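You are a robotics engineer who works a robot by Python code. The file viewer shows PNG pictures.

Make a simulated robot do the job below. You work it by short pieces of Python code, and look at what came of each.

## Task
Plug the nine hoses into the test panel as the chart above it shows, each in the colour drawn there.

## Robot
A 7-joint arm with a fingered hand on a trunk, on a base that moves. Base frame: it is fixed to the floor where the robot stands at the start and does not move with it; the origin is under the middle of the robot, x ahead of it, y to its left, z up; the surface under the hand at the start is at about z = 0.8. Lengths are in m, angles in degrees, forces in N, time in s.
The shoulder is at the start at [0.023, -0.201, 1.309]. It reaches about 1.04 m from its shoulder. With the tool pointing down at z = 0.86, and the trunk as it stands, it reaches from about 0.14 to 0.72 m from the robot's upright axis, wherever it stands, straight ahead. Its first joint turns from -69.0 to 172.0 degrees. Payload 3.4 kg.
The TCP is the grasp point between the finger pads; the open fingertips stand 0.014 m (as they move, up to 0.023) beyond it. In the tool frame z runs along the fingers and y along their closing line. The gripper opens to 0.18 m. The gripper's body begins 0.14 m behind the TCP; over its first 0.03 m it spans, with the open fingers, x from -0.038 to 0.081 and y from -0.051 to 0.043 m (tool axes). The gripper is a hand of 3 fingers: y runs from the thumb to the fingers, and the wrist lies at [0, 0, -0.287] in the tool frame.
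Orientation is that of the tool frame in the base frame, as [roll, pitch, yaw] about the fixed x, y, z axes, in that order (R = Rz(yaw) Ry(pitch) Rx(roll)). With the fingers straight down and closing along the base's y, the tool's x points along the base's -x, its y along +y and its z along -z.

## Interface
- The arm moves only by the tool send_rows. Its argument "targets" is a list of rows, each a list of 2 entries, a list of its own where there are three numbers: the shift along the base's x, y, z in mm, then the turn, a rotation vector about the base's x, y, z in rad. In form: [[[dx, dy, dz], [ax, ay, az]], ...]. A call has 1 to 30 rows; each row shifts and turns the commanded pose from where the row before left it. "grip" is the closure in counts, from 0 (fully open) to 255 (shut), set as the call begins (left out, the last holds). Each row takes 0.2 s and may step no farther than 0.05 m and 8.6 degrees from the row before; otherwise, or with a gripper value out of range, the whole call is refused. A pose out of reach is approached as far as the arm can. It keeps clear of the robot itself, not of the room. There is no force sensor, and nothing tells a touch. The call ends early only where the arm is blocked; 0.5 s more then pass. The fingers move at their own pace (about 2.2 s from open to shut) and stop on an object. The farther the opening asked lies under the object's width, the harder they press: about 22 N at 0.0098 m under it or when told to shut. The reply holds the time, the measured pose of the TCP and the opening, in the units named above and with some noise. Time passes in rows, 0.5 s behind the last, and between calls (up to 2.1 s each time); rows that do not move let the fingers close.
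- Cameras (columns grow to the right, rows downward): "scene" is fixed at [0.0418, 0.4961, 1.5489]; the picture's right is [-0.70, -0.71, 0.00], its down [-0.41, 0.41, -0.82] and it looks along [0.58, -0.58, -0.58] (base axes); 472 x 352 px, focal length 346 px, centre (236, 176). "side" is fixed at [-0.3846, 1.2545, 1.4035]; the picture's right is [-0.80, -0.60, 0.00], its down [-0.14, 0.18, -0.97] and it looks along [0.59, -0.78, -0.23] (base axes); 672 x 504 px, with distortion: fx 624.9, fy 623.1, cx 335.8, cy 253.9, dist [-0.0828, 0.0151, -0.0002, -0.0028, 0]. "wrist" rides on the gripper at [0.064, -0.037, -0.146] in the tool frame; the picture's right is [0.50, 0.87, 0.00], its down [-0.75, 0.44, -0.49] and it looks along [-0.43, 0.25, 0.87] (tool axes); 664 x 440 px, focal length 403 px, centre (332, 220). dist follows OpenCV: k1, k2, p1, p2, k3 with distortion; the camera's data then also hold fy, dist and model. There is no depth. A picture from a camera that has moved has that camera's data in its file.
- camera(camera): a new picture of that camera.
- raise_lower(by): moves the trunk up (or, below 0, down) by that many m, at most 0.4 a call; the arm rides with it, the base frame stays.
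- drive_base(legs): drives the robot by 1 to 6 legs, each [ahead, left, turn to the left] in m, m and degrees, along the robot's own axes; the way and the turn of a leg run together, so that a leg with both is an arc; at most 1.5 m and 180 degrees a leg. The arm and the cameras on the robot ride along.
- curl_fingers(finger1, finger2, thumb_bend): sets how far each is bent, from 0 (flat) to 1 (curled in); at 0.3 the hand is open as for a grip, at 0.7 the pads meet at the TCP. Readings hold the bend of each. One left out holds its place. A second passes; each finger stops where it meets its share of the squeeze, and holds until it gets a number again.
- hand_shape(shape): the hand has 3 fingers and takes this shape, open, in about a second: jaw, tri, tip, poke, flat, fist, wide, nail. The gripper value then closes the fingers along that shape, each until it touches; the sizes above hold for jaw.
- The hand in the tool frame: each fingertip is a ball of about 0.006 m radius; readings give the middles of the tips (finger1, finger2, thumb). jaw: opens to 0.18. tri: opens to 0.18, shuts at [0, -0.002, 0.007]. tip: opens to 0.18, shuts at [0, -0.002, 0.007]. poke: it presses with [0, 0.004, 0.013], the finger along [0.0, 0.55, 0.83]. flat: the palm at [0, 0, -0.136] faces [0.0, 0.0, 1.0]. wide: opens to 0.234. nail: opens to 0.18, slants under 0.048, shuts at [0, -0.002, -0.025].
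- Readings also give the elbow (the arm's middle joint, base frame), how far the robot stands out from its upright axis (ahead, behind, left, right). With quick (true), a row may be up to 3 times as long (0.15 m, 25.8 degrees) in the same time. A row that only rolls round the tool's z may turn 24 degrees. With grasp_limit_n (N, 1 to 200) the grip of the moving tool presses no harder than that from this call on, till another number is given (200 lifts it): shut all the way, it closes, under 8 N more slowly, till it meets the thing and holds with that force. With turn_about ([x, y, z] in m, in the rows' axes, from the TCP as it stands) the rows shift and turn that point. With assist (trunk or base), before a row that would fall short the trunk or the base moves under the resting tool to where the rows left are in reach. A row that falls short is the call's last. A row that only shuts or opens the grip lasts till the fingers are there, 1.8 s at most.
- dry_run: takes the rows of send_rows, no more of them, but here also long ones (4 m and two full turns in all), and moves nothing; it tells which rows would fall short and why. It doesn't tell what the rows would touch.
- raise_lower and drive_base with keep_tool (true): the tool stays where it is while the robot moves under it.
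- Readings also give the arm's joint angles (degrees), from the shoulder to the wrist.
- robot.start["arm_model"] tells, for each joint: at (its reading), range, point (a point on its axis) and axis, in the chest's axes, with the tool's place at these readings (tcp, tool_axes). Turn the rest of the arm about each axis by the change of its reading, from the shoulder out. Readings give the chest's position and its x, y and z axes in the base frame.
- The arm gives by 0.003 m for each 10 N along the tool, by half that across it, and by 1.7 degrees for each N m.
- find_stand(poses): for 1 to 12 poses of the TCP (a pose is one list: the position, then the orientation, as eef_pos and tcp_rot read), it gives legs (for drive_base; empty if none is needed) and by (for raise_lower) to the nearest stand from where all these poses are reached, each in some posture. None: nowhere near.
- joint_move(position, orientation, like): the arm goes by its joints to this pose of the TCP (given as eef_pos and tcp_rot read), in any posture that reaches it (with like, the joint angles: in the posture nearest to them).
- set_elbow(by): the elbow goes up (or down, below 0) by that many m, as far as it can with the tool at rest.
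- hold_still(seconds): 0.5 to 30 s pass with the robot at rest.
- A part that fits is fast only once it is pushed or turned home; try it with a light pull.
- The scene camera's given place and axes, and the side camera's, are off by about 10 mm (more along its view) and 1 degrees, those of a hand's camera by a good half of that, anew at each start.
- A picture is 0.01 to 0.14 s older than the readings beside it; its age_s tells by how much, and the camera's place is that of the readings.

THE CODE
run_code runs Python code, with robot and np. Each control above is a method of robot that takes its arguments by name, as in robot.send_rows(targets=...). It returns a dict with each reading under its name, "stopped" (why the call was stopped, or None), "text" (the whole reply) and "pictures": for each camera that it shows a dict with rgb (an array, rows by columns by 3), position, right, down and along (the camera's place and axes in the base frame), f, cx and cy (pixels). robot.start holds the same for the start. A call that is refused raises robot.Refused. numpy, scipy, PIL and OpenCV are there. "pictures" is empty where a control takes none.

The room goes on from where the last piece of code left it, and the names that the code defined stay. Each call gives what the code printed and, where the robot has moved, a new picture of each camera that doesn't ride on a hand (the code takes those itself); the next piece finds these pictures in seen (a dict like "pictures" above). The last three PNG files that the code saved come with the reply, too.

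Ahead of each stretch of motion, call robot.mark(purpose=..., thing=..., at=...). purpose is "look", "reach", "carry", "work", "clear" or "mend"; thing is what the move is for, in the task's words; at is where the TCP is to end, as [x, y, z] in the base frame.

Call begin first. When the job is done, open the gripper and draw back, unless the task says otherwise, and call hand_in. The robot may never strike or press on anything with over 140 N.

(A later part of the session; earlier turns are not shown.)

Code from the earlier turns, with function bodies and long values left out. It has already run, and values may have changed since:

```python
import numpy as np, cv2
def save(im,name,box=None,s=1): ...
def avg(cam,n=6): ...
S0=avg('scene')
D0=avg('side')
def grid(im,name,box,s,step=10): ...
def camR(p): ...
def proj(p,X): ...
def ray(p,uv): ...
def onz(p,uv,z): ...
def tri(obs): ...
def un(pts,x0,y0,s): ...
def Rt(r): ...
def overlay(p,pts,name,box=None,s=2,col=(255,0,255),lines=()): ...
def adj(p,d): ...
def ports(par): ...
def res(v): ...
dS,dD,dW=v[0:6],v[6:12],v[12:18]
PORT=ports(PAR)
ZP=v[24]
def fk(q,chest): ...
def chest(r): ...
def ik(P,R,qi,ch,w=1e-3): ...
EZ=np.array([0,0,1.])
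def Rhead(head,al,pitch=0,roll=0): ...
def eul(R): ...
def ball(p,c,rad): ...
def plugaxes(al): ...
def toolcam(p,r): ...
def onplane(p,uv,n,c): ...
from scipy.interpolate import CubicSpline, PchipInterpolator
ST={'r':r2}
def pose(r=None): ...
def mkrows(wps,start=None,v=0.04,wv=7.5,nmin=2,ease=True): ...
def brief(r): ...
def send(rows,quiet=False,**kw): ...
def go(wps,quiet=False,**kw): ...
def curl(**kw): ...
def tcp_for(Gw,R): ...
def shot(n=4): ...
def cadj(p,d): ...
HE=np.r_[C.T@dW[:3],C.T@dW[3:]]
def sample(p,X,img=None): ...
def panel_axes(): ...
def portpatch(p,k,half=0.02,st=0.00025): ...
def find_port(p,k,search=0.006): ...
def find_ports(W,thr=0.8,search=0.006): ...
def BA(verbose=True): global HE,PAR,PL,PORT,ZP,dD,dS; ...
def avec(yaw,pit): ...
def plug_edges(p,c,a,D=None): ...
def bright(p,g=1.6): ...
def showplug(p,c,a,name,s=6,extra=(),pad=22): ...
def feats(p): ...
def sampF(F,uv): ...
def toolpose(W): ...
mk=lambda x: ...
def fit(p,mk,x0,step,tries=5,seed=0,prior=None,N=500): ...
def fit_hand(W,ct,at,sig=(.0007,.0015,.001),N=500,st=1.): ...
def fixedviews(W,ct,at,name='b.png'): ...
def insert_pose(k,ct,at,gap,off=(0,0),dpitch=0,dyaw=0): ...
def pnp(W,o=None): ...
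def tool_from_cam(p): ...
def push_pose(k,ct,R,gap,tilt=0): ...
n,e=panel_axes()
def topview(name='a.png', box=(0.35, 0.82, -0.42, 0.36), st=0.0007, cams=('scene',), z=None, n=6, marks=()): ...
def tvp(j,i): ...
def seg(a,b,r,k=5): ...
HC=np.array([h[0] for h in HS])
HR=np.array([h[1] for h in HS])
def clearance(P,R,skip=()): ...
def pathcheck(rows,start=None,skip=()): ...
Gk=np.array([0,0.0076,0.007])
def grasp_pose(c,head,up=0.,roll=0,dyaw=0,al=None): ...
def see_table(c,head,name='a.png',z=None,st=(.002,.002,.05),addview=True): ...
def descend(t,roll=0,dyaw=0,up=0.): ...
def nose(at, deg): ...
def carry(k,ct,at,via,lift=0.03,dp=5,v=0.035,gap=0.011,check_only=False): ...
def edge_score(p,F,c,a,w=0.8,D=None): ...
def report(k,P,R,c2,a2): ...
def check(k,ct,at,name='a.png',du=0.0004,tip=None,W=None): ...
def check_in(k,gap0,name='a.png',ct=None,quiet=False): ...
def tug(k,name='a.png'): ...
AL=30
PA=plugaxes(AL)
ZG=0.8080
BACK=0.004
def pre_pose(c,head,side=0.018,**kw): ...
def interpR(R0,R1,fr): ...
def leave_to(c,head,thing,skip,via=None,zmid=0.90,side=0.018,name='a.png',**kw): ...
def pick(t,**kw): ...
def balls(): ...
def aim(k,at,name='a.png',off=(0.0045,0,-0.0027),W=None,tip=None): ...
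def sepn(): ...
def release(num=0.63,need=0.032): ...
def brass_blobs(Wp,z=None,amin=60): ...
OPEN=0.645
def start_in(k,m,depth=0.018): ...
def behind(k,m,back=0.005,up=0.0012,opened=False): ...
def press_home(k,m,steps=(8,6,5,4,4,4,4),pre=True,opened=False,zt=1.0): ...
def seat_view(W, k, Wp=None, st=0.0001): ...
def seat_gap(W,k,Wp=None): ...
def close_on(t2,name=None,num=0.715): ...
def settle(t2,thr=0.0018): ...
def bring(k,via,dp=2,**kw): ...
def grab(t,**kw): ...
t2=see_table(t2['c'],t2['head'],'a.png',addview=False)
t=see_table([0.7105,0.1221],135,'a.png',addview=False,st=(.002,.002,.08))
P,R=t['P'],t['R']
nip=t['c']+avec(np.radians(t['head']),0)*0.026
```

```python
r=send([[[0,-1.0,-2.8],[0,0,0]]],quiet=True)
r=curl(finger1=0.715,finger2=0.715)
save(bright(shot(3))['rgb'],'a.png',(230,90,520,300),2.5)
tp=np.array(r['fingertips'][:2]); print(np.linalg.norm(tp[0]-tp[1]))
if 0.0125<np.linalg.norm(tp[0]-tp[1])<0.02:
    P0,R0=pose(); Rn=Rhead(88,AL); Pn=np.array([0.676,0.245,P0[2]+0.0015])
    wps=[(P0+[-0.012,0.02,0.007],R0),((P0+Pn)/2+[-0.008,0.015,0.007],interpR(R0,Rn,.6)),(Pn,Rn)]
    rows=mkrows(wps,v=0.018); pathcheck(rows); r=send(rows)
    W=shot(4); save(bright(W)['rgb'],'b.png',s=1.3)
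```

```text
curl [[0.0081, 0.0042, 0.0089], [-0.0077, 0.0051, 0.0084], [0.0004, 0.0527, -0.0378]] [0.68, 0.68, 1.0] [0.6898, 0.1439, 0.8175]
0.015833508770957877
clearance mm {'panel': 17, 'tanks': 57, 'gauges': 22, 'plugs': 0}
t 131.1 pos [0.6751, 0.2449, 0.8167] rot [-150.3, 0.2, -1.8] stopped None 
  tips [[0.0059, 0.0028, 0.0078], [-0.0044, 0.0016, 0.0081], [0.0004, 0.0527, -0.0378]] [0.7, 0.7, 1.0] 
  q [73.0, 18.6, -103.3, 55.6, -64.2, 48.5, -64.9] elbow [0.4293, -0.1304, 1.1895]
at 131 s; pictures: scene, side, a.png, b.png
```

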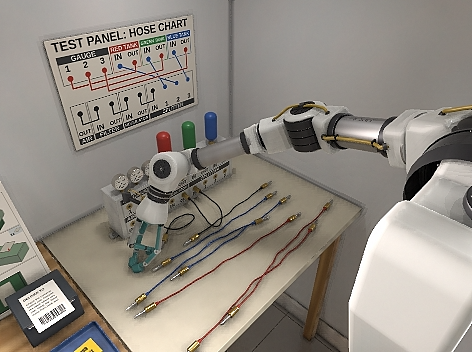

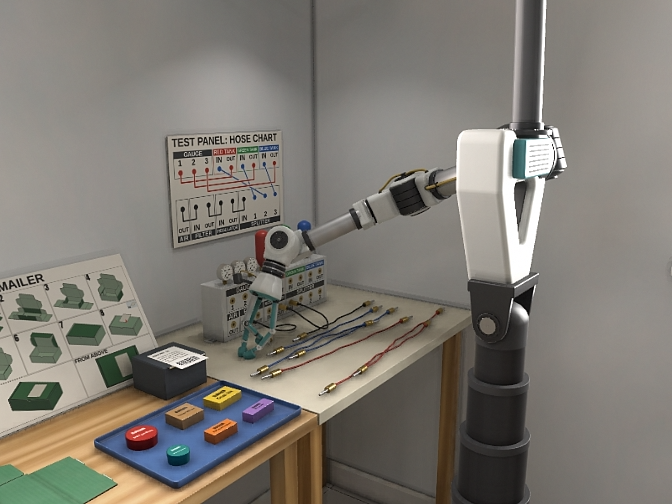

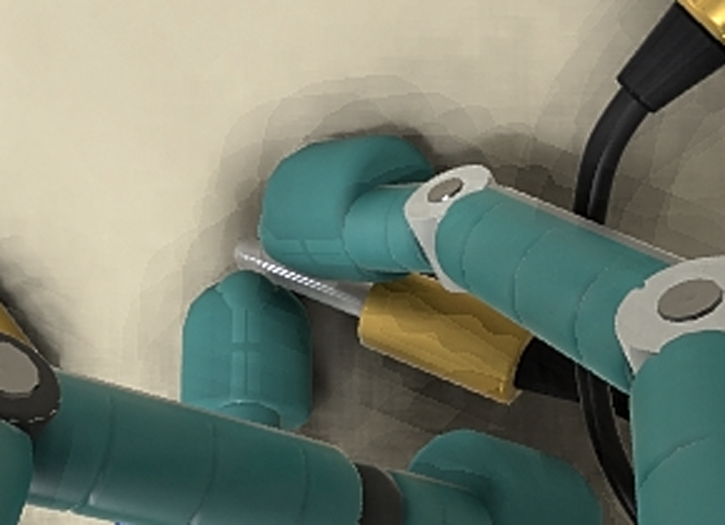

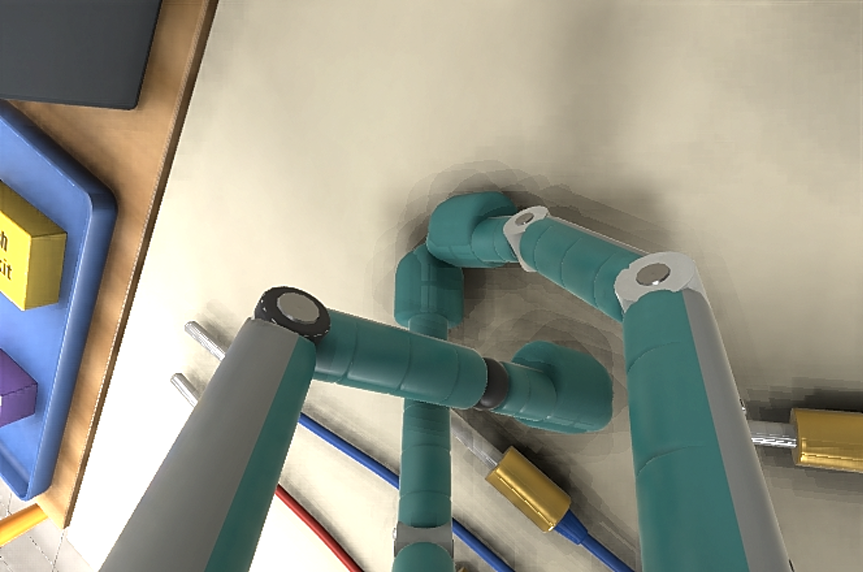

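```python
save(bright(avg('scene',10),1.3)['rgb'],'a.png',(130,190,230,275),9)
save(bright(avg('side',10),1.4)['rgb'],'b.png',(235,290,335,365),9)
Wp=cadj(W,HE)
for b in brass_blobs(Wp): print(b)
A=onz(Wp,(752/1.3,434/1.3),ZP); B=onz(Wp,(796/1.3,436/1.3),ZP); C=onz(Wp,(860/1.3,441/1.3),ZP); print(A,B,C,np.degrees(np.arctan2(*(A-C)[1::-1])))
```

```text
([140.0, 2.0], 99, [0.6935, 0.3849, 0.8076])
([123.0, 60.0], 382, [0.6622, 0.3852, 0.8076])
([21.0, 194.0], 3416, [0.5284, 0.4439, 0.8076])
([119.0, 163.0], 119, [0.6085, 0.3673, 0.8076])
([105.0, 211.0], 63, [0.5735, 0.3662, 0.8076])
([79.0, 260.0], 99, [0.5237, 0.3746, 0.8076])
([68.0, 311.0], 87, [0.4763, 0.3713, 0.8076])
([639.0, 337.0], 2063, [0.7034, 0.1276, 0.8076])
([407.0, 377.0], 1839, [0.6284, 0.1729, 0.8076])
([17.0, 404.0], 389, [0.3279, 0.3968, 0.8076])
[0.69169344 0.14081545 0.8075994 ] [0.69857025 0.1334287  0.8075994 ] [0.70738377 0.12311743 0.8075994 ] 131.5588683508154
at 131 s; pictures: a.png, b.png
```

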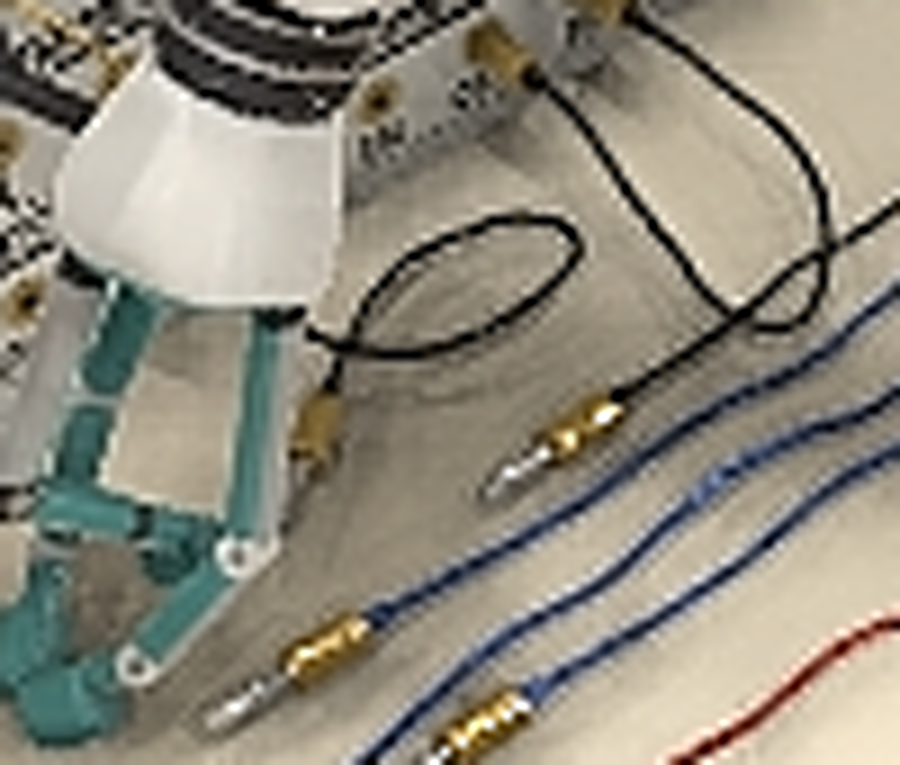

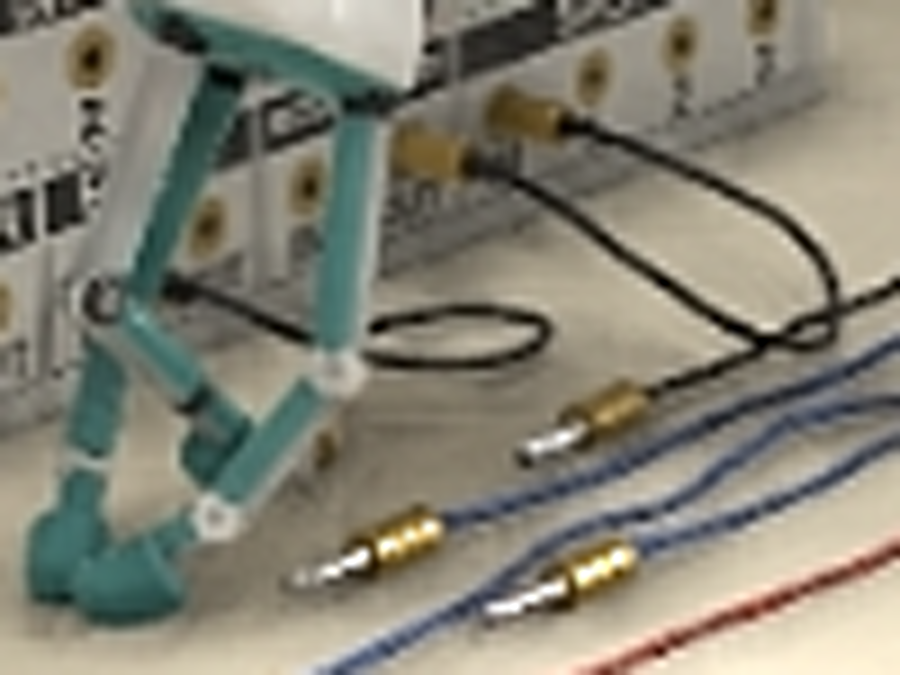

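```python
def poly(pts,x0,y0,s,k=12):
    p=np.array(pts,float)/s+[x0,y0]; t=np.arange(len(p)); return CubicSpline(t,p)(np.linspace(0,len(p)-1,k*(len(p)-1)+1))
def curve3(ps,pd):
    Sx,Dx=adj(S0,dS),adj(D0,dD); rs=np.array([ray(Sx,u) for u in ps]); rd=np.array([ray(Dx,u) for u in pd]); b=Dx['position']-Sx['position']
    Cn=np.cross(rs[:,None],rd[None]); Cst=np.abs(Cn@b)/np.linalg.norm(Cn,axis=-1)
    Dp=np.full(Cst.shape,1e9); Dp[0]=Cst[0]
    for i in range(1,len(ps)): Dp[i]=Cst[i]+np.array([Dp[i-1][max(0,j-4):j+1].min() for j in range(len(pd))])
    j=int(Dp[-1].argmin()); out=[]
    for i in range(len(ps)-1,-1,-1):
        out.append(tri([(Sx,ps[i]),(Dx,pd[j])]))
        if i: lo=max(0,j-4); j=lo+int(Dp[i-1][lo:j+1].argmin())
    return np.array(out[::-1])
HB=curve3(poly([(305,332),(345,350),(400,357),(480,335),(550,285),(582,243),(520,217),(430,245),(370,295)],130,190,9),poly([(195,292),(300,338),(370,360),(450,366),(520,355),(550,330),(480,308),(400,318),(350,335)],235,290,9))
print(HB[::8].round(3))
HB=np.r_[np.linspace(PORT['B2']-n*0.03,HB[0],8),HB]
def hose_clear(P,R,H): X=P+HC@R.T; return (np.linalg.norm(X[:,None]-H[None],axis=-1)-HR[:,None]).min()-0.0022
cK=np.array([0.7075,0.123,ZP])
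for al in(1,8,14,20):
    for dy in(-10,0,10,18):
        g=grasp_pose(cK,131,0,0,dy,al); print(al,dy,{k:round(v*1e3) for k,v in clearance(*g).items()},'hose %.0f'%(hose_clear(*g,HB)*1e3))
```

```text
[[ 0.726  0.11   0.829]
 [ 0.718  0.105  0.825]
 [ 0.71   0.1    0.822]
 [ 0.704  0.089  0.818]
 [ 0.7    0.07   0.813]
 [ 0.704  0.046  0.807]
 [ 0.712  0.02   0.801]
 [ 0.718  0.002  0.799]
 [ 0.729 -0.003  0.801]
 [ 0.743  0.008  0.805]
 [ 0.751  0.029  0.807]
 [ 0.749  0.054  0.809]
 [ 0.734  0.078  0.818]]
1 -10 {'panel': 15, 'tanks': 99, 'gauges': 37, 'plugs': -12} hose -4
1 0 {'panel': 17, 'tanks': 97, 'gauges': 50, 'plugs': -5} hose 2
1 10 {'panel': 20, 'tanks': 96, 'gauges': 54, 'plugs': 2} hose -3
1 18 {'panel': 24, 'tanks': 98, 'gauges': 54, 'plugs': 7} hose -5
8 -10 {'panel': 11, 'tanks': 80, 'gauges': 27, 'plugs': -11} hose -6
8 0 {'panel': 11, 'tanks': 78, 'gauges': 37, 'plugs': -7} hose -1
8 10 {'panel': 13, 'tanks': 78, 'gauges': 36, 'plugs': 0} hose -4
8 18 {'panel': 16, 'tanks': 79, 'gauges': 34, 'plugs': 5} hose -7
14 -10 {'panel': 7, 'tanks': 53, 'gauges': 18, 'plugs': -10} hose -6
14 0 {'panel': 6, 'tanks': 50, 'gauges': 24, 'plugs': -11} hose -6
14 10 {'panel': 7, 'tanks': 50, 'gauges': 19, 'plugs': -3} hose -6
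14 18 {'panel': 10, 'tanks': 51, 'gauges': 17, 'plugs': 3} hose -7
20 -10 {'panel': 3, 'tanks': 28, 'gauges': 10, 'plugs': -8} hose -3
20 0 {'panel': 2, 'tanks': 22, 'gauges': 10, 'plugs': -15} hose -10
20 10 {'panel': 2, 'tanks': 21, 'gauges': 2, 'plugs': -6} hose -8
20 18 {'panel': 0, 'tanks': 24, 'gauges': -3, 'plugs': 1} hose -6
at 131 s; pictures: none, as the robot has not moved
```

```python
def grasp_pose(c,head,up=0.,roll=0,dyaw=0,al=None):
    R=Rhead(head+dyaw,AL if al is None else al,roll=roll); a=avec(np.radians(head),0)
    return np.array([c[0],c[1],ZG+up])-a*BACK-R@Gk,R
for al in(-10,-20,-28):
    for dy in(-10,0,10):
        g=grasp_pose(cK,131,0,0,dy,al); print(al,dy,{k:round(v*1e3) for k,v in clearance(*g).items()},'hose %.0f'%(hose_clear(*g,HB)*1e3))
g=grasp_pose(cK,131,0.035,0,0,-22); g=(g[0]+avec(np.radians(131),0)*0.022+avec(np.radians(41),0)*0.012,g[1])
P0,R0=pose(); wps=[(P0+[0,0,0.03],R0),(np.array([0.68,0.19,0.865]),interpR(R0,g[1],.7)),g]
rows=mkrows(wps); pathcheck(rows); print(robot.dry_run(targets=rows)['text'])
```

```text
-10 -10 {'panel': 23, 'tanks': 108, 'gauges': 58, 'plugs': -7} hose 1
-10 0 {'panel': 26, 'tanks': 106, 'gauges': 69, 'plugs': 0} hose 4
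-10 10 {'panel': 32, 'tanks': 106, 'gauges': 73, 'plugs': 6} hose -0
-20 -10 {'panel': 29, 'tanks': 117, 'gauges': 73, 'plugs': -2} hose 7
-20 0 {'panel': 35, 'tanks': 115, 'gauges': 79, 'plugs': 5} hose 5
-20 10 {'panel': 42, 'tanks': 115, 'gauges': 85, 'plugs': 12} hose 1
-28 -10 {'panel': 35, 'tanks': 124, 'gauges': 81, 'plugs': 3} hose 10
-28 0 {'panel': 42, 'tanks': 124, 'gauges': 87, 'plugs': 10} hose 6
-28 10 {'panel': 47, 'tanks': 124, 'gauges': 94, 'plugs': 16} hose 3
clearance mm {'panel': 37, 'tanks': 127, 'gauges': 41, 'plugs': 30}
every row is in reach
fingertips at the last pose, as now bent (base frame): [[0.708, 0.151, 0.84], [0.699, 0.145, 0.84], [0.722, 0.125, 0.901]]
at 131 s; pictures: scene, side
```

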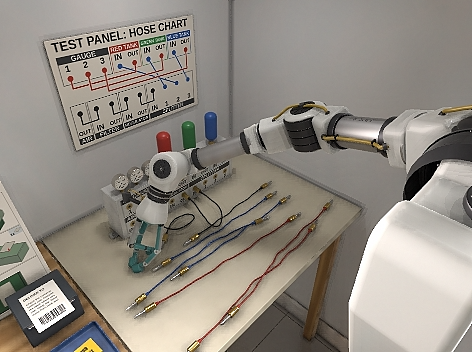

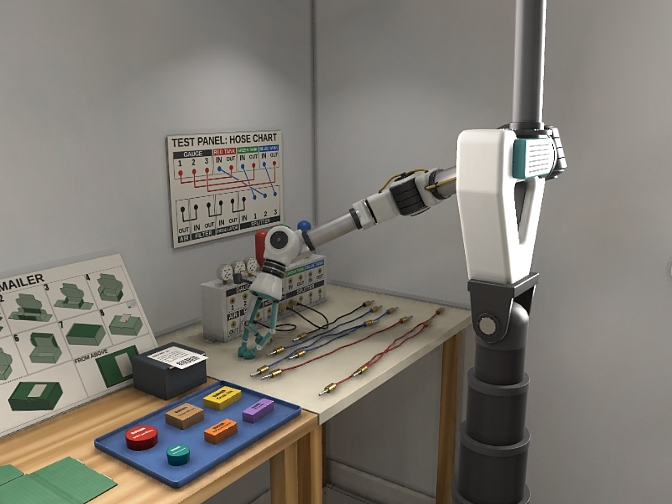

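```python
robot.mark(purpose='mend',thing='black hose',at=[0.707,0.125,0.815])
r=send(mkrows(wps[:1],v=0.03),quiet=True) if False else None
curl(finger1=OPEN,finger2=OPEN)
r=go(wps)
t=see_table(cK,131,'a.png',addview=False,st=(.002,.002,.07))
```

```text
curl [[0.0203, 0.0109, 0.008], [-0.0196, 0.0096, 0.0094], [0.0004, 0.0527, -0.0378]] [0.62, 0.63, 1.0] [0.6762, 0.2437, 0.819]
t 135.1 pos [0.6981, 0.1498, 0.8435] rot [158.0, 0.1, 41.0] stopped None 
  tips [[0.0171, 0.0094, 0.0069], [-0.0168, 0.0098, 0.0085], [0.0004, 0.0527, -0.0378]] [0.64, 0.64, 1.0] 
  q [92.5, 1.4, -126.8, 59.2, -91.4, 66.3, -69.0] elbow [0.4594, -0.02, 1.3025]
  err mm [-0.3 -2.  -3.1] deg [-0.07  0.08  0.  ]
plug [0.7057 0.1248 0.8076] head 129.3 score 28.2 ports 2 tool [0.6975 0.1501 0.8433] read [0.6981 0.1498 0.8435]
at 135 s; pictures: scene, side, a.png
```

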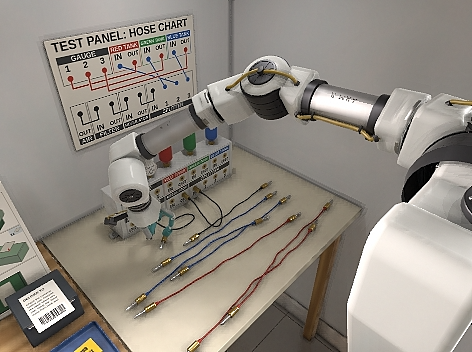

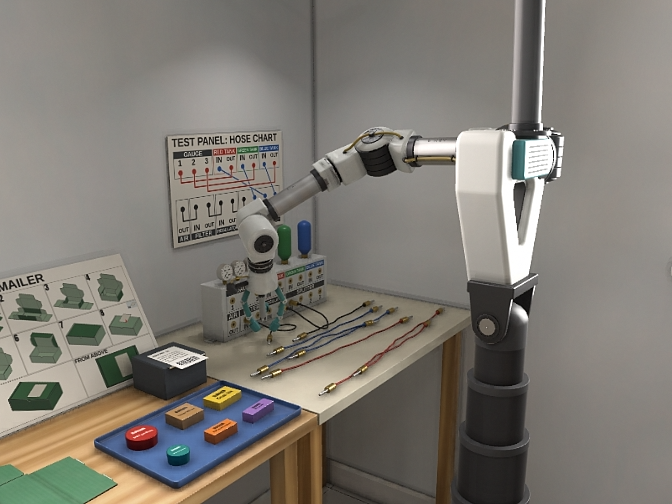

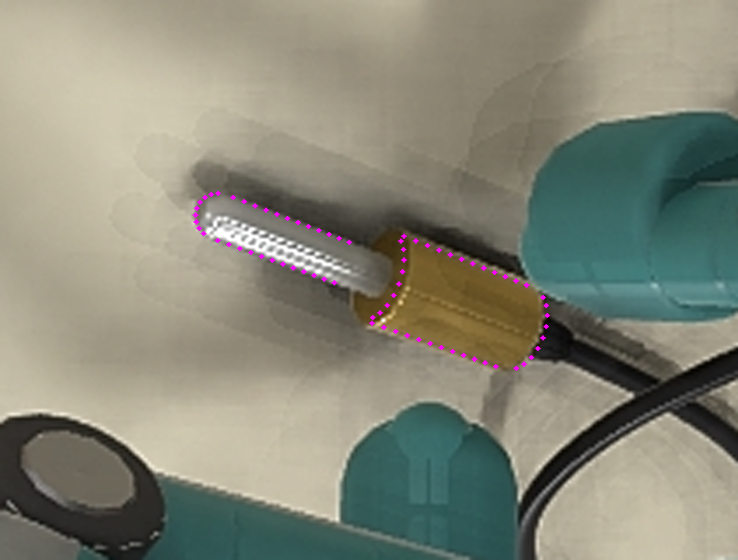

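```python
a_=avec(np.radians(t['head']),0)
g=grasp_pose(t['c']+a_*0.004,t['head'],0.001,0,0,-22)
r=send(mkrows([(g[0]+a_*0.007+[0,0,0.014],g[1])],start=(t['P'],t['R']),v=0.012,ease=False)+[[(-a_*4-EZ*8).tolist(),[0,0,0]],[(-a_*3-EZ*6).tolist(),[0,0,0]]])
t2=see_table(t['c'],t['head'],'a.png',addview=False); PB=plugaxes(-22); f=PB.T@(t2['ct']-Gk); print(f*1e3)
if abs(f[1])<0.0035 and abs(f[0])<0.0045 and f[2]>-0.004:
    r=curl(finger1=0.715,finger2=0.715); print(sepn())
    save(bright(shot(3))['rgb'],'b.png',(210,90,520,300),2.5)
```

```text
t 136.4 pos [0.699, 0.1331, 0.8132] rot [158.1, -0.2, 39.4] stopped None 
  tips [[0.0171, 0.0094, 0.0069], [-0.0168, 0.0098, 0.0085], [0.0004, 0.0527, -0.0378]] [0.64, 0.64, 1.0] 
  q [88.0, 3.1, -124.4, 57.1, -95.9, 65.8, -68.3] elbow [0.4561, -0.0306, 1.276]
plug [0.7058 0.1248 0.8076] head 129.2 score 25.8 ports 1 tool [0.6988 0.1338 0.813 ] read [0.699  0.1331 0.8132]
[-1.72509309  0.34553385 -1.76881557]
curl [[0.0121, 0.0034, 0.008], [-0.0111, 0.003, 0.008], [0.0004, 0.0527, -0.0378]] [0.67, 0.68, 1.0] [0.6997, 0.1339, 0.8145]
0.0232
at 137 s; pictures: scene, side, a.png, b.png
```

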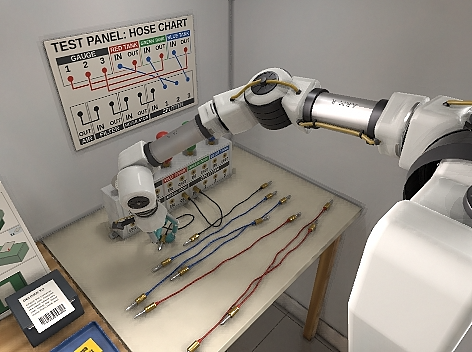

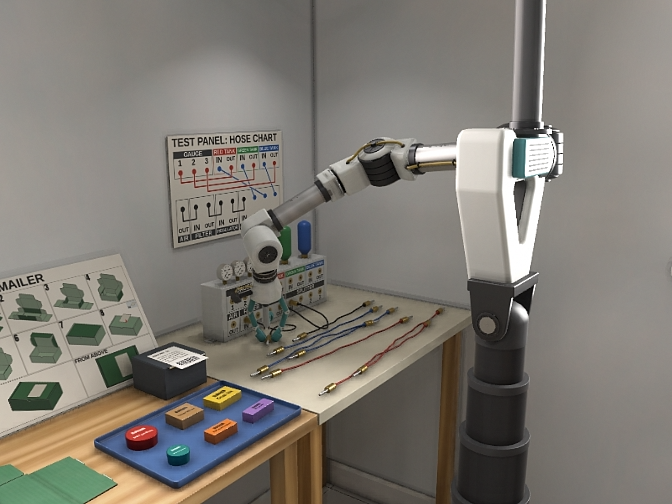

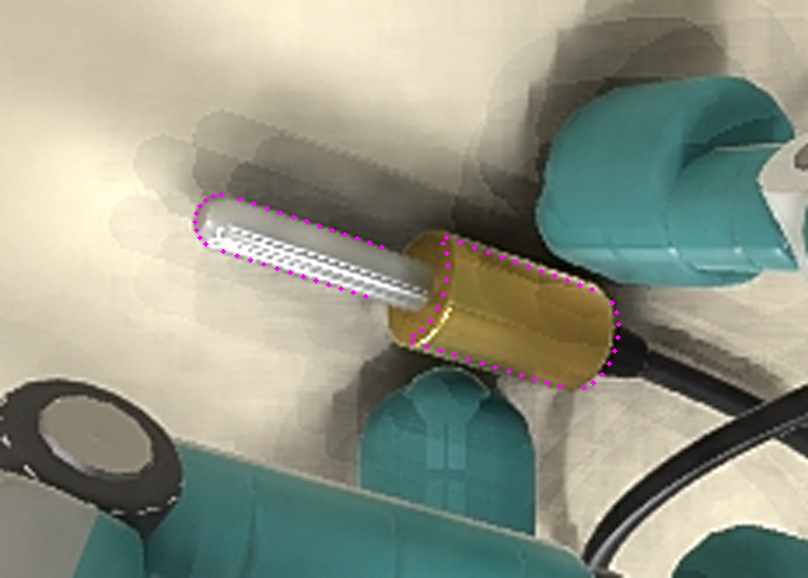

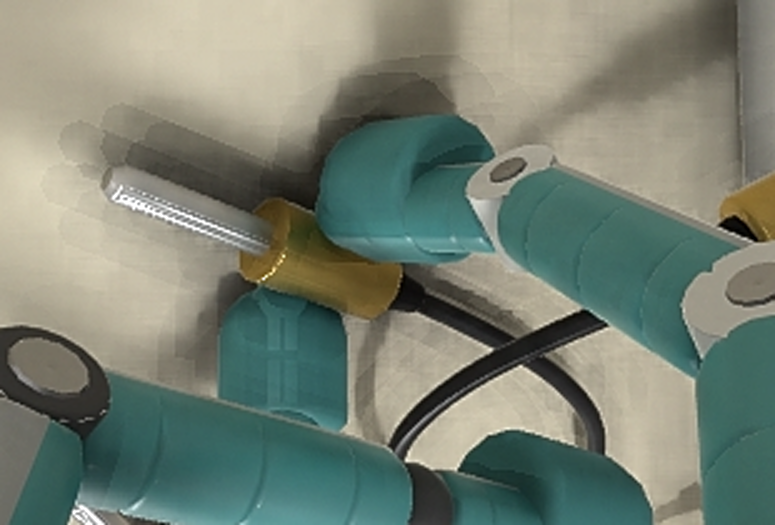

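```python
P0,R0=pose(); Rn=Rhead(68,-22); Gh=balls(); pin0=P0+R0@Gh; pin1=np.array([0.678,0.212,ZG+0.0005])
def at_pin(p,R): return (np.array(p)-R@Gh,R)
wps=[at_pin(pin0+a_*0.025+[0,0,0.008],R0),at_pin([0.672,0.185,0.82],interpR(R0,Rn,.65)),at_pin(pin1+[0,0,0.006],Rn),at_pin(pin1,Rn)]
rows=mkrows(wps,v=0.02); cl=pathcheck(rows); print(robot.dry_run(targets=rows)['text'])
if cl>0.004:
    r=send(rows); W=shot(4); save(bright(W)['rgb'],'a.png',s=1.3)
    save(bright(avg('side',10),1.4)['rgb'],'b.png',(225,290,335,365),8)
```

```text
clearance mm {'panel': 43, 'tanks': 130, 'gauges': 74, 'plugs': 18}
would fall short: row 9, 10, 11 (row 9: joint 2, 4 at its end (1 is at the shoulder); short by 0.006 m and 4.0 degrees; the last pose is in reach with the trunk moved by -0.05 m; with assist the robot looks for a place from which the rows are in reach)
fingertips at the last pose, as now bent (base frame): [[0.689, 0.207, 0.808], [0.668, 0.217, 0.808], [0.667, 0.186, 0.869]]
t 140.0 pos [0.6759, 0.2028, 0.8233] rot [157.7, 0.3, -9.7] stopped None 
  tips [[0.0124, 0.0021, 0.0079], [-0.0111, 0.003, 0.008], [0.0004, 0.0527, -0.0378]] [0.68, 0.68, 1.0] 
  q [74.9, -22.6, -144.4, 2.7, -60.4, 86.9, -51.9] elbow [0.4001, 0.1299, 1.19]
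at 140 s; pictures: scene, side, a.png, b.png
```

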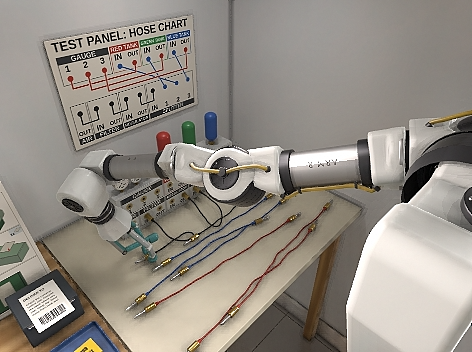

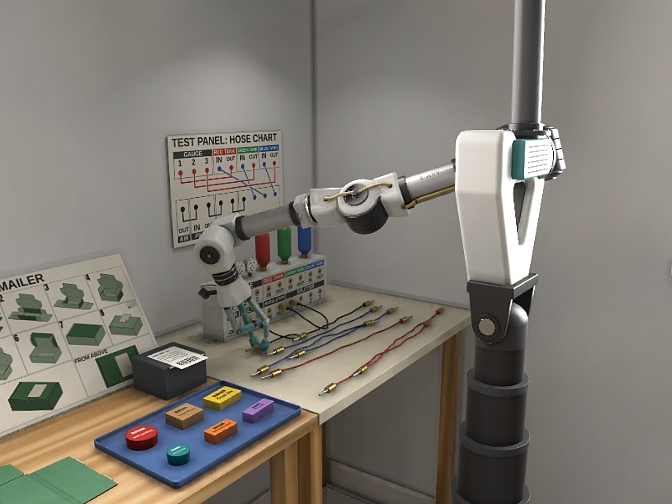

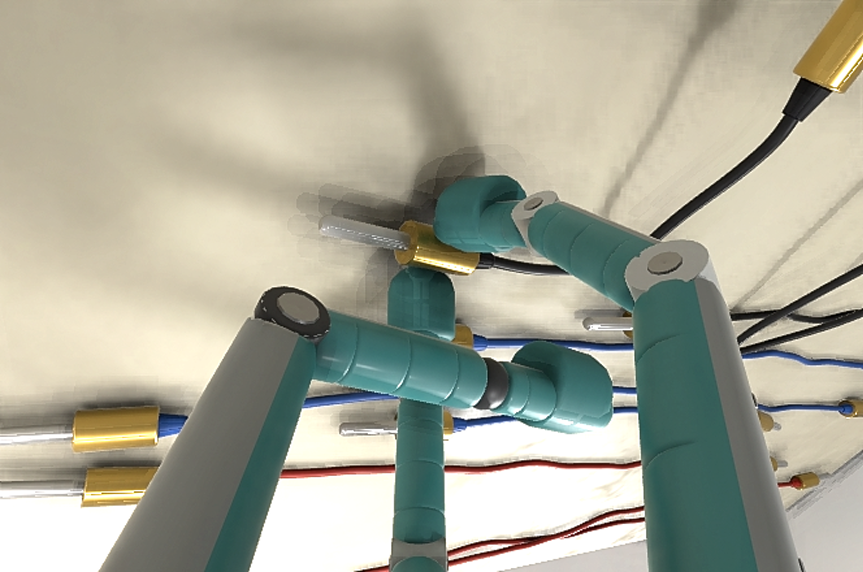

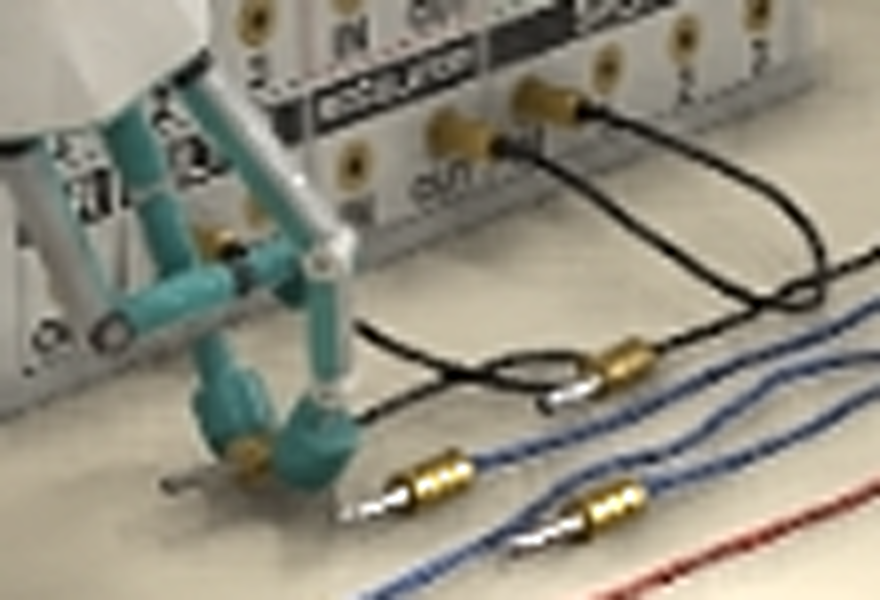

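```python
tg=at_pin([0.677,0.200,0.8105],Rhead(76,-14))
rows=mkrows([tg],v=0.006,wv=4); print(robot.dry_run(targets=rows)['text'])
r=send(rows); P,R=pose(); print('pin',P+R@Gh)
```

```text
every row is in reach
fingertips at the last pose, as now bent (base frame): [[0.687, 0.198, 0.81], [0.665, 0.203, 0.81], [0.666, 0.164, 0.867]]
t 141.1 pos [0.6759, 0.2043, 0.8168] rot [166.2, -0.2, -14.2] stopped None 
  tips [[0.0124, 0.0021, 0.0079], [-0.0118, 0.0041, 0.0076], [0.0004, 0.0527, -0.0378]] [0.68, 0.68, 1.0] 
  q [83.8, -10.8, -133.6, 28.9, -64.0, 75.2, -38.3] elbow [0.441, 0.0604, 1.2442]
pin [0.67517799 0.19930871 0.80979602]
at 141 s; pictures: scene, side
```

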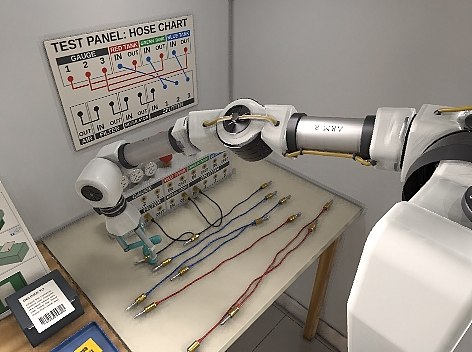

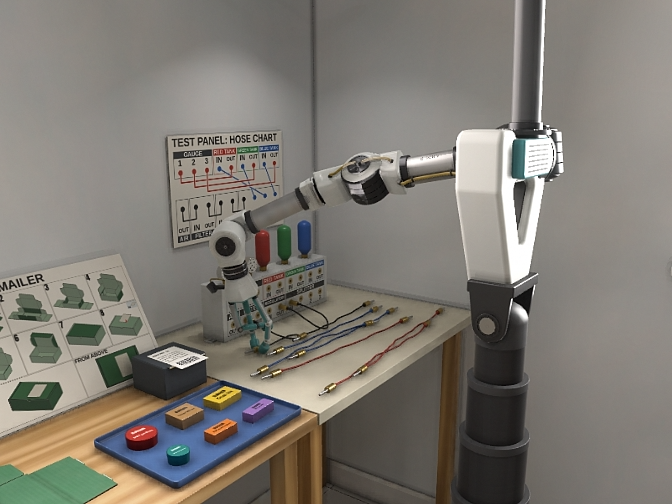

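```python
curl(finger1=0.64,finger2=0.64)
t=see_table([0.675,0.197],80,'a.png',addview=False,st=(.003,.003,.1))
g=grasp_pose(t['c'],t['head']); print({k:round(v*1e3) for k,v in clearance(*g).items()})
```

```text
curl [[0.0176, 0.009, 0.0067], [-0.0181, 0.0079, 0.0066], [0.0004, 0.0527, -0.0378]] [0.64, 0.64, 1.0] [0.6757, 0.2047, 0.8165]
plug [0.6817 0.1755 0.8076] head 79.8 score 2.8 ports 0 tool [0.6752 0.2057 0.8169] read [0.6757 0.2047 0.8165]
{'panel': 36, 'tanks': 107, 'gauges': 45, 'plugs': 17}
at 142 s; pictures: scene, side, a.png
```

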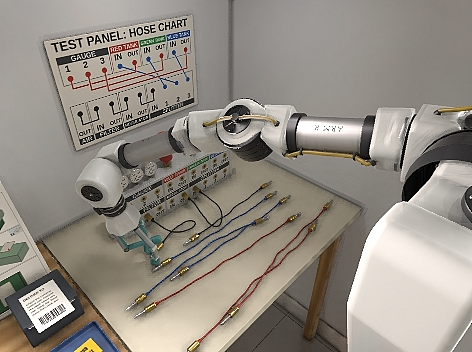

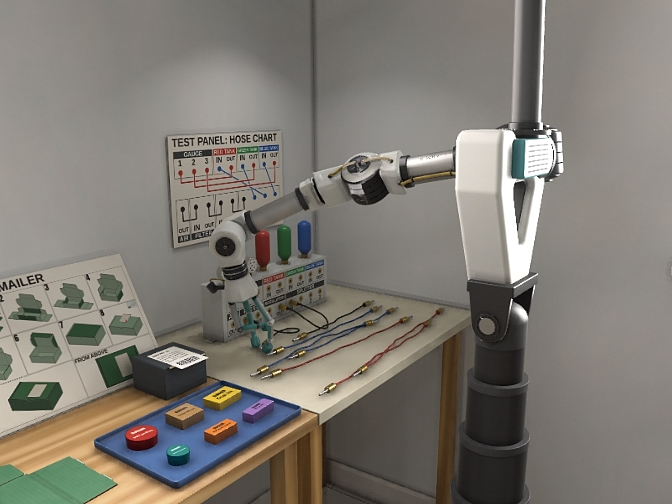

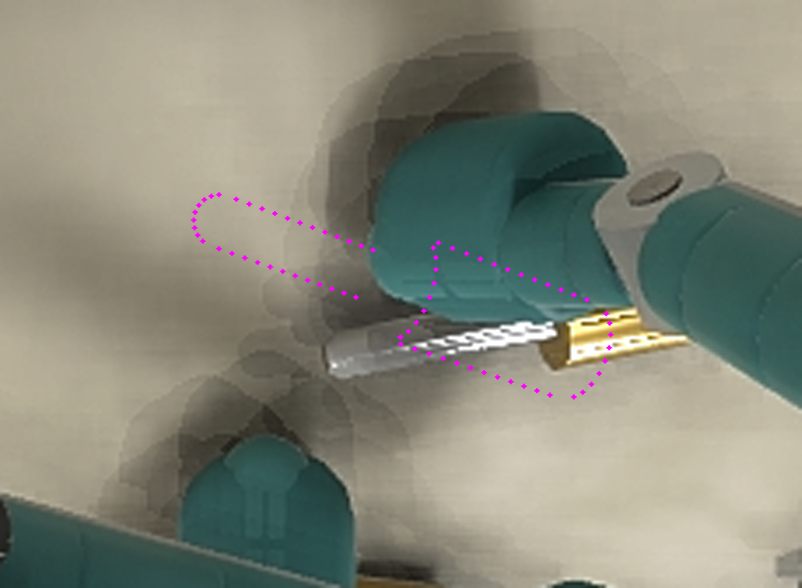

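```python
Wp=t['Wp']; save(bright(t['W'])['rgb'],'a.png',s=1.5)
X,uv,nn,tag=plug_edges(Wp,t['c'],avec(np.radians(t['head']),0)); lo=(uv.min(0)-55).astype(int)
A=onz(Wp,lo+np.array([352,353])/3.5,ZP); B=onz(Wp,lo+np.array([555,328])/3.5,ZP); a_=(A-B)/np.linalg.norm(A-B)
t=see_table(A-a_*0.0398,np.degrees(np.arctan2(a_[1],a_[0])),None,addview=False)
save(bright(avg('scene',10),1.3)['rgb'],'b.png',(130,190,230,275),9)
save(bright(avg('side',10),1.4)['rgb'],'c.png',(235,290,335,365),9)
```

```text
plug [0.688  0.1561 0.8076] head 110.9 score 13.9 ports 0 tool [0.6752 0.2057 0.8169] read [0.6757 0.2047 0.8165]
at 142 s; pictures: a.png, b.png, c.png
```

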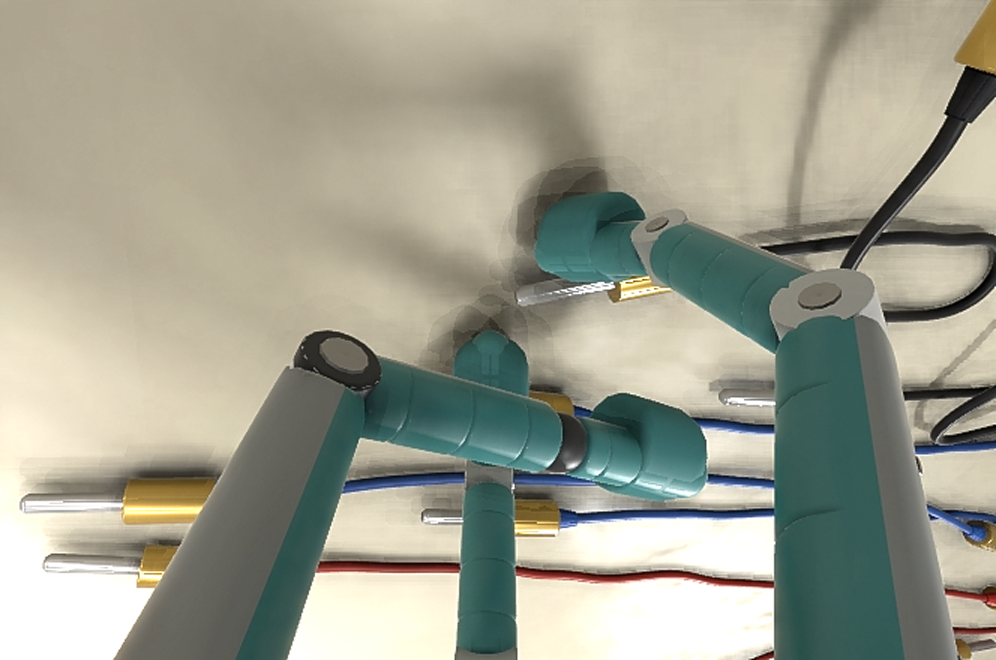

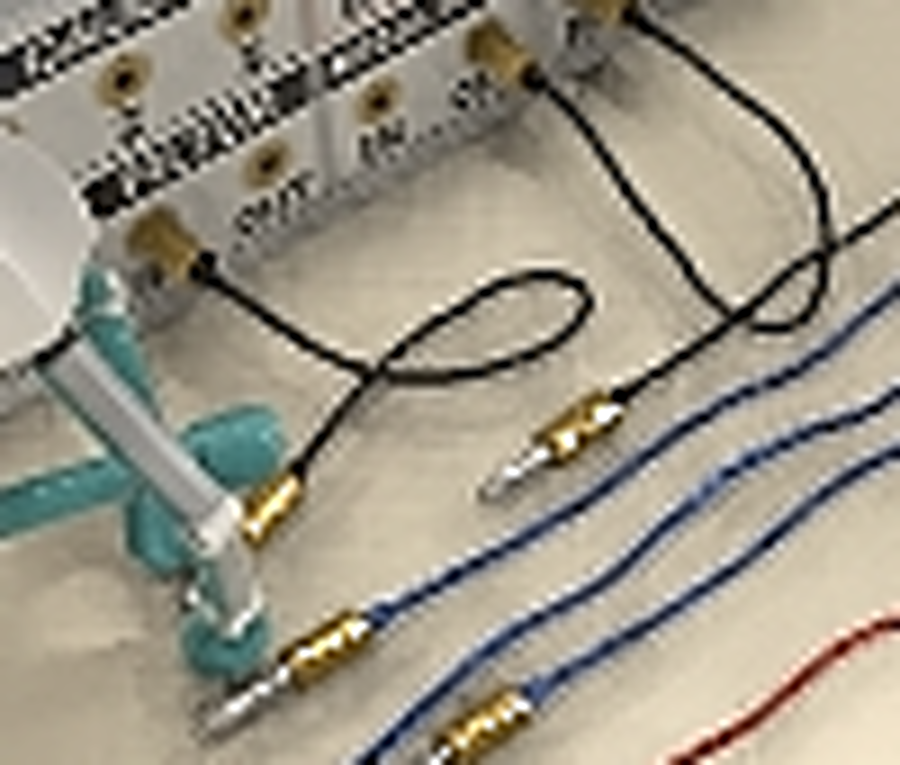

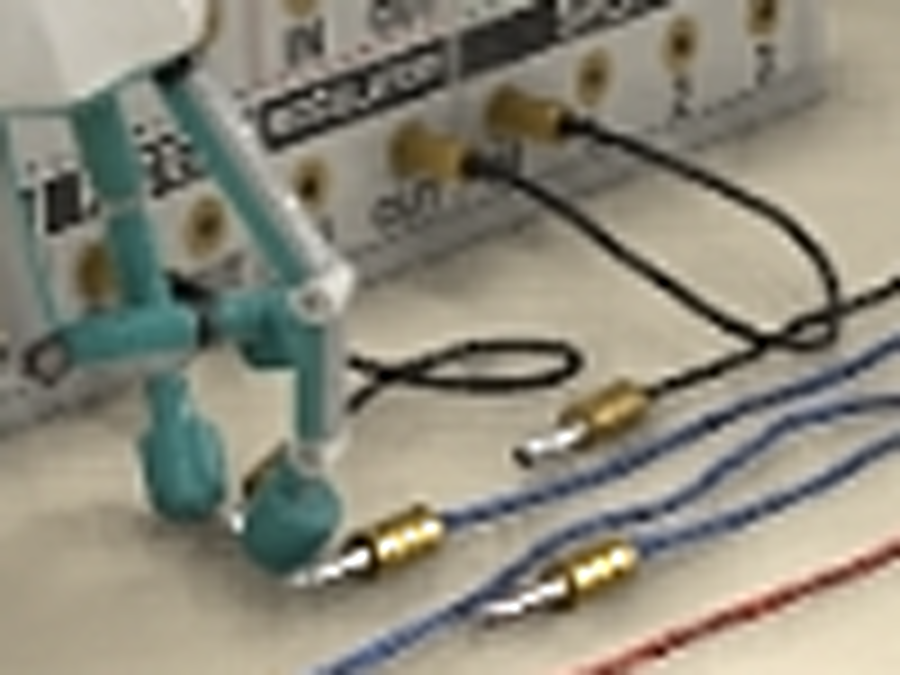

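```python
H1=curve3(poly([(290,337),(375,375),(440,378),(520,360),(575,325),(590,295),(545,272),(470,298),(410,340)],130,190,9),poly([(260,330),(350,362),(430,378),(510,385),(565,375),(578,357),(520,345),(440,352),(380,383)],235,290,9))
print(H1[::8].round(3))
HB=np.r_[np.linspace(PORT['B2']-n*0.03,PORT['B2']-n*0.045,4),np.linspace(PORT['B2']-n*0.045,H1[0],8),H1]
for al in(12,16,20,25):
    print(al,[(dy,round(clearance(*grasp_pose(t['c'],t['head'],0,0,dy,al))['plugs']*1e3),round(hose_clear(*grasp_pose(t['c'],t['head'],0,0,dy,al),HB)*1e3)) for dy in(-25,-18,-10,0)])
```

```text
[[0.727 0.115 0.829]
 [0.707 0.106 0.823]
 [0.695 0.097 0.82 ]
 [0.69  0.083 0.815]
 [0.686 0.064 0.809]
 [0.686 0.043 0.803]
 [0.691 0.026 0.8  ]
 [0.694 0.016 0.801]
 [0.706 0.012 0.8  ]
 [0.718 0.017 0.801]
 [0.721 0.036 0.805]
 [0.718 0.06  0.81 ]
 [0.715 0.077 0.811]]
12 [(-25, 6, 1), (-18, 4, 3), (-10, 4, 5), (0, 9, 10)]
16 [(-25, 6, 0), (-18, 3, 0), (-10, 2, 2), (0, 5, 7)]
20 [(-25, 6, -2), (-18, 2, -3), (-10, -1, 0), (0, 1, 5)]
25 [(-25, 7, -4), (-18, 2, -6), (-10, -3, -4), (0, -4, 0)]
at 142 s; pictures: none, as the robot has not moved
```

```python
cK=t['c']; a_=avec(np.radians(111),0)
g=grasp_pose(cK,111,0.033,0,0,18); g=(g[0]+avec(np.radians(21),0)*0.012,g[1])
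P0,R0=pose(); wps=[(P0+[0,0,0.025],interpR(R0,g[1],.15)),g]
rows=mkrows(wps,v=0.025); cl=pathcheck(rows); d=robot.dry_run(targets=rows)['text']; print(d)
if cl>0.004 and 'every row' in d:
    r=go(wps,v=0.025); t=see_table(cK,111,'a.png',addview=False,st=(.003,.003,.08))
    for al in(14,18,22): g=grasp_pose(t['c']+a_*0.002,t['head'],0,0,0,al); print(al,round(clearance(*g)['plugs']*1e3),round(hose_clear(*g,HB)*1e3))
```

```text
clearance mm {'panel': 16, 'tanks': 79, 'gauges': 18, 'plugs': 19}
every row is in reach
fingertips at the last pose, as now bent (base frame): [[0.719, 0.162, 0.841], [0.685, 0.149, 0.841], [0.722, 0.103, 0.871]]
t 144.3 pos [0.6982, 0.1615, 0.8504] rot [-161.9, 0.0, 21.2] stopped None 
  tips [[0.0162, 0.009, 0.0073], [-0.0181, 0.0079, 0.0066], [0.0004, 0.0527, -0.0378]] [0.64, 0.64, 1.0] 
  q [81.4, 15.0, -111.2, 44.3, -59.7, 65.9, -90.3] elbow [0.4464, -0.1092, 1.2388]
  err mm [-0.7  0.1  0.4] deg [0.09 0.04 0.2 ]
plug [0.6886 0.1553 0.8076] head 112.7 score 30.3 ports 1 tool [0.6982 0.1622 0.8504] read [0.6982 0.1615 0.8504]
14 9 8
18 5 5
22 1 3
at 144 s; pictures: scene, side, a.png
```

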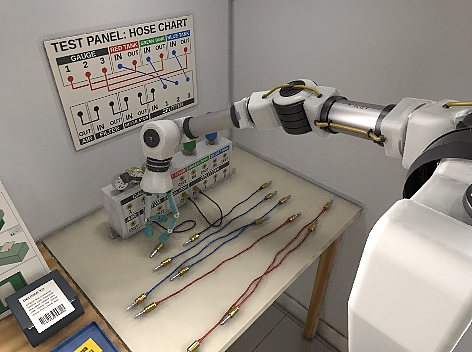

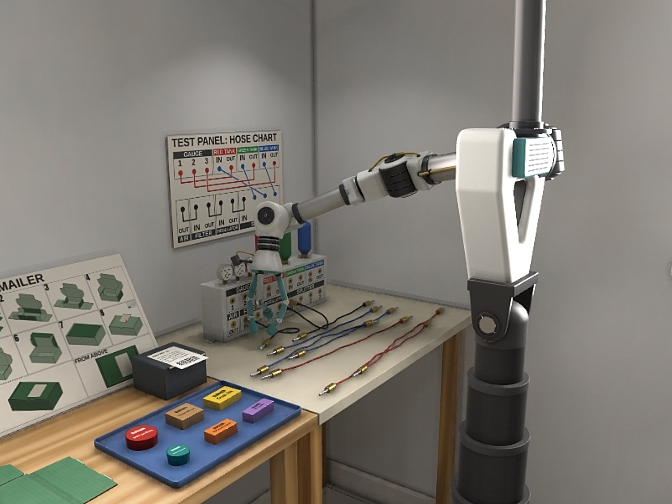

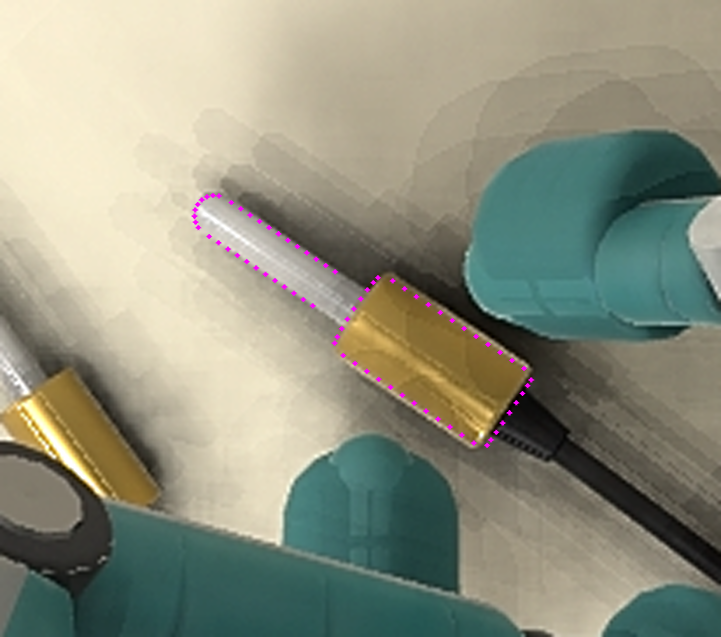

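```python
a_=avec(np.radians(t['head']),0); g=grasp_pose(t['c']+a_*0.002,t['head'],0.0003,0,0,17)
r=send(mkrows([(g[0]+a_*0.003+[0,0,0.016],g[1])],start=(t['P'],t['R']),v=0.012,ease=False)+[[(-a_*1.5-EZ*9).tolist(),[0,0,0]],[(-a_*1.5-EZ*7).tolist(),[0,0,0]]],quiet=True)
t2=see_table(t['c'],t['head'],'a.png',addview=False); f=plugaxes(17).T@(t2['ct']-Gk); print(f*1e3)
if abs(f[1])<0.0035 and -0.002<f[0]<0.006 and f[2]>-0.004:
    ST['ct'],ST['at']=close_on(t2,'b.png')
    if ST['held']: m=bring('B1',[((0.685,0.185,0.86),0.45)],lift=0.018,dp=0)
```

```text
plug [0.6882 0.156  0.8076] head 112.6 score 29.6 ports 0 tool [0.6869 0.1568 0.8162] read [0.6882 0.1556 0.8167]
[ 3.99170325 -0.84089765  0.337165  ]
curl [[0.0133, 0.0081, 0.0074], [-0.0142, 0.0072, 0.0093], [0.0004, 0.0527, -0.0378]] [0.66, 0.66, 1.0] [0.6895, 0.1573, 0.8182]
shift f,l,u mm [ 1.04 -0.45 -0.1 ] yaw,pitch [ 0.4 13. ] from [ 0.2 13.1] score 27.8
sep 27.6 centre from balls f,l,u [ 4.9 -0.5 -0.6] balls z 0.8078
at 147 s; pictures: scene, side, a.png, b.png
```

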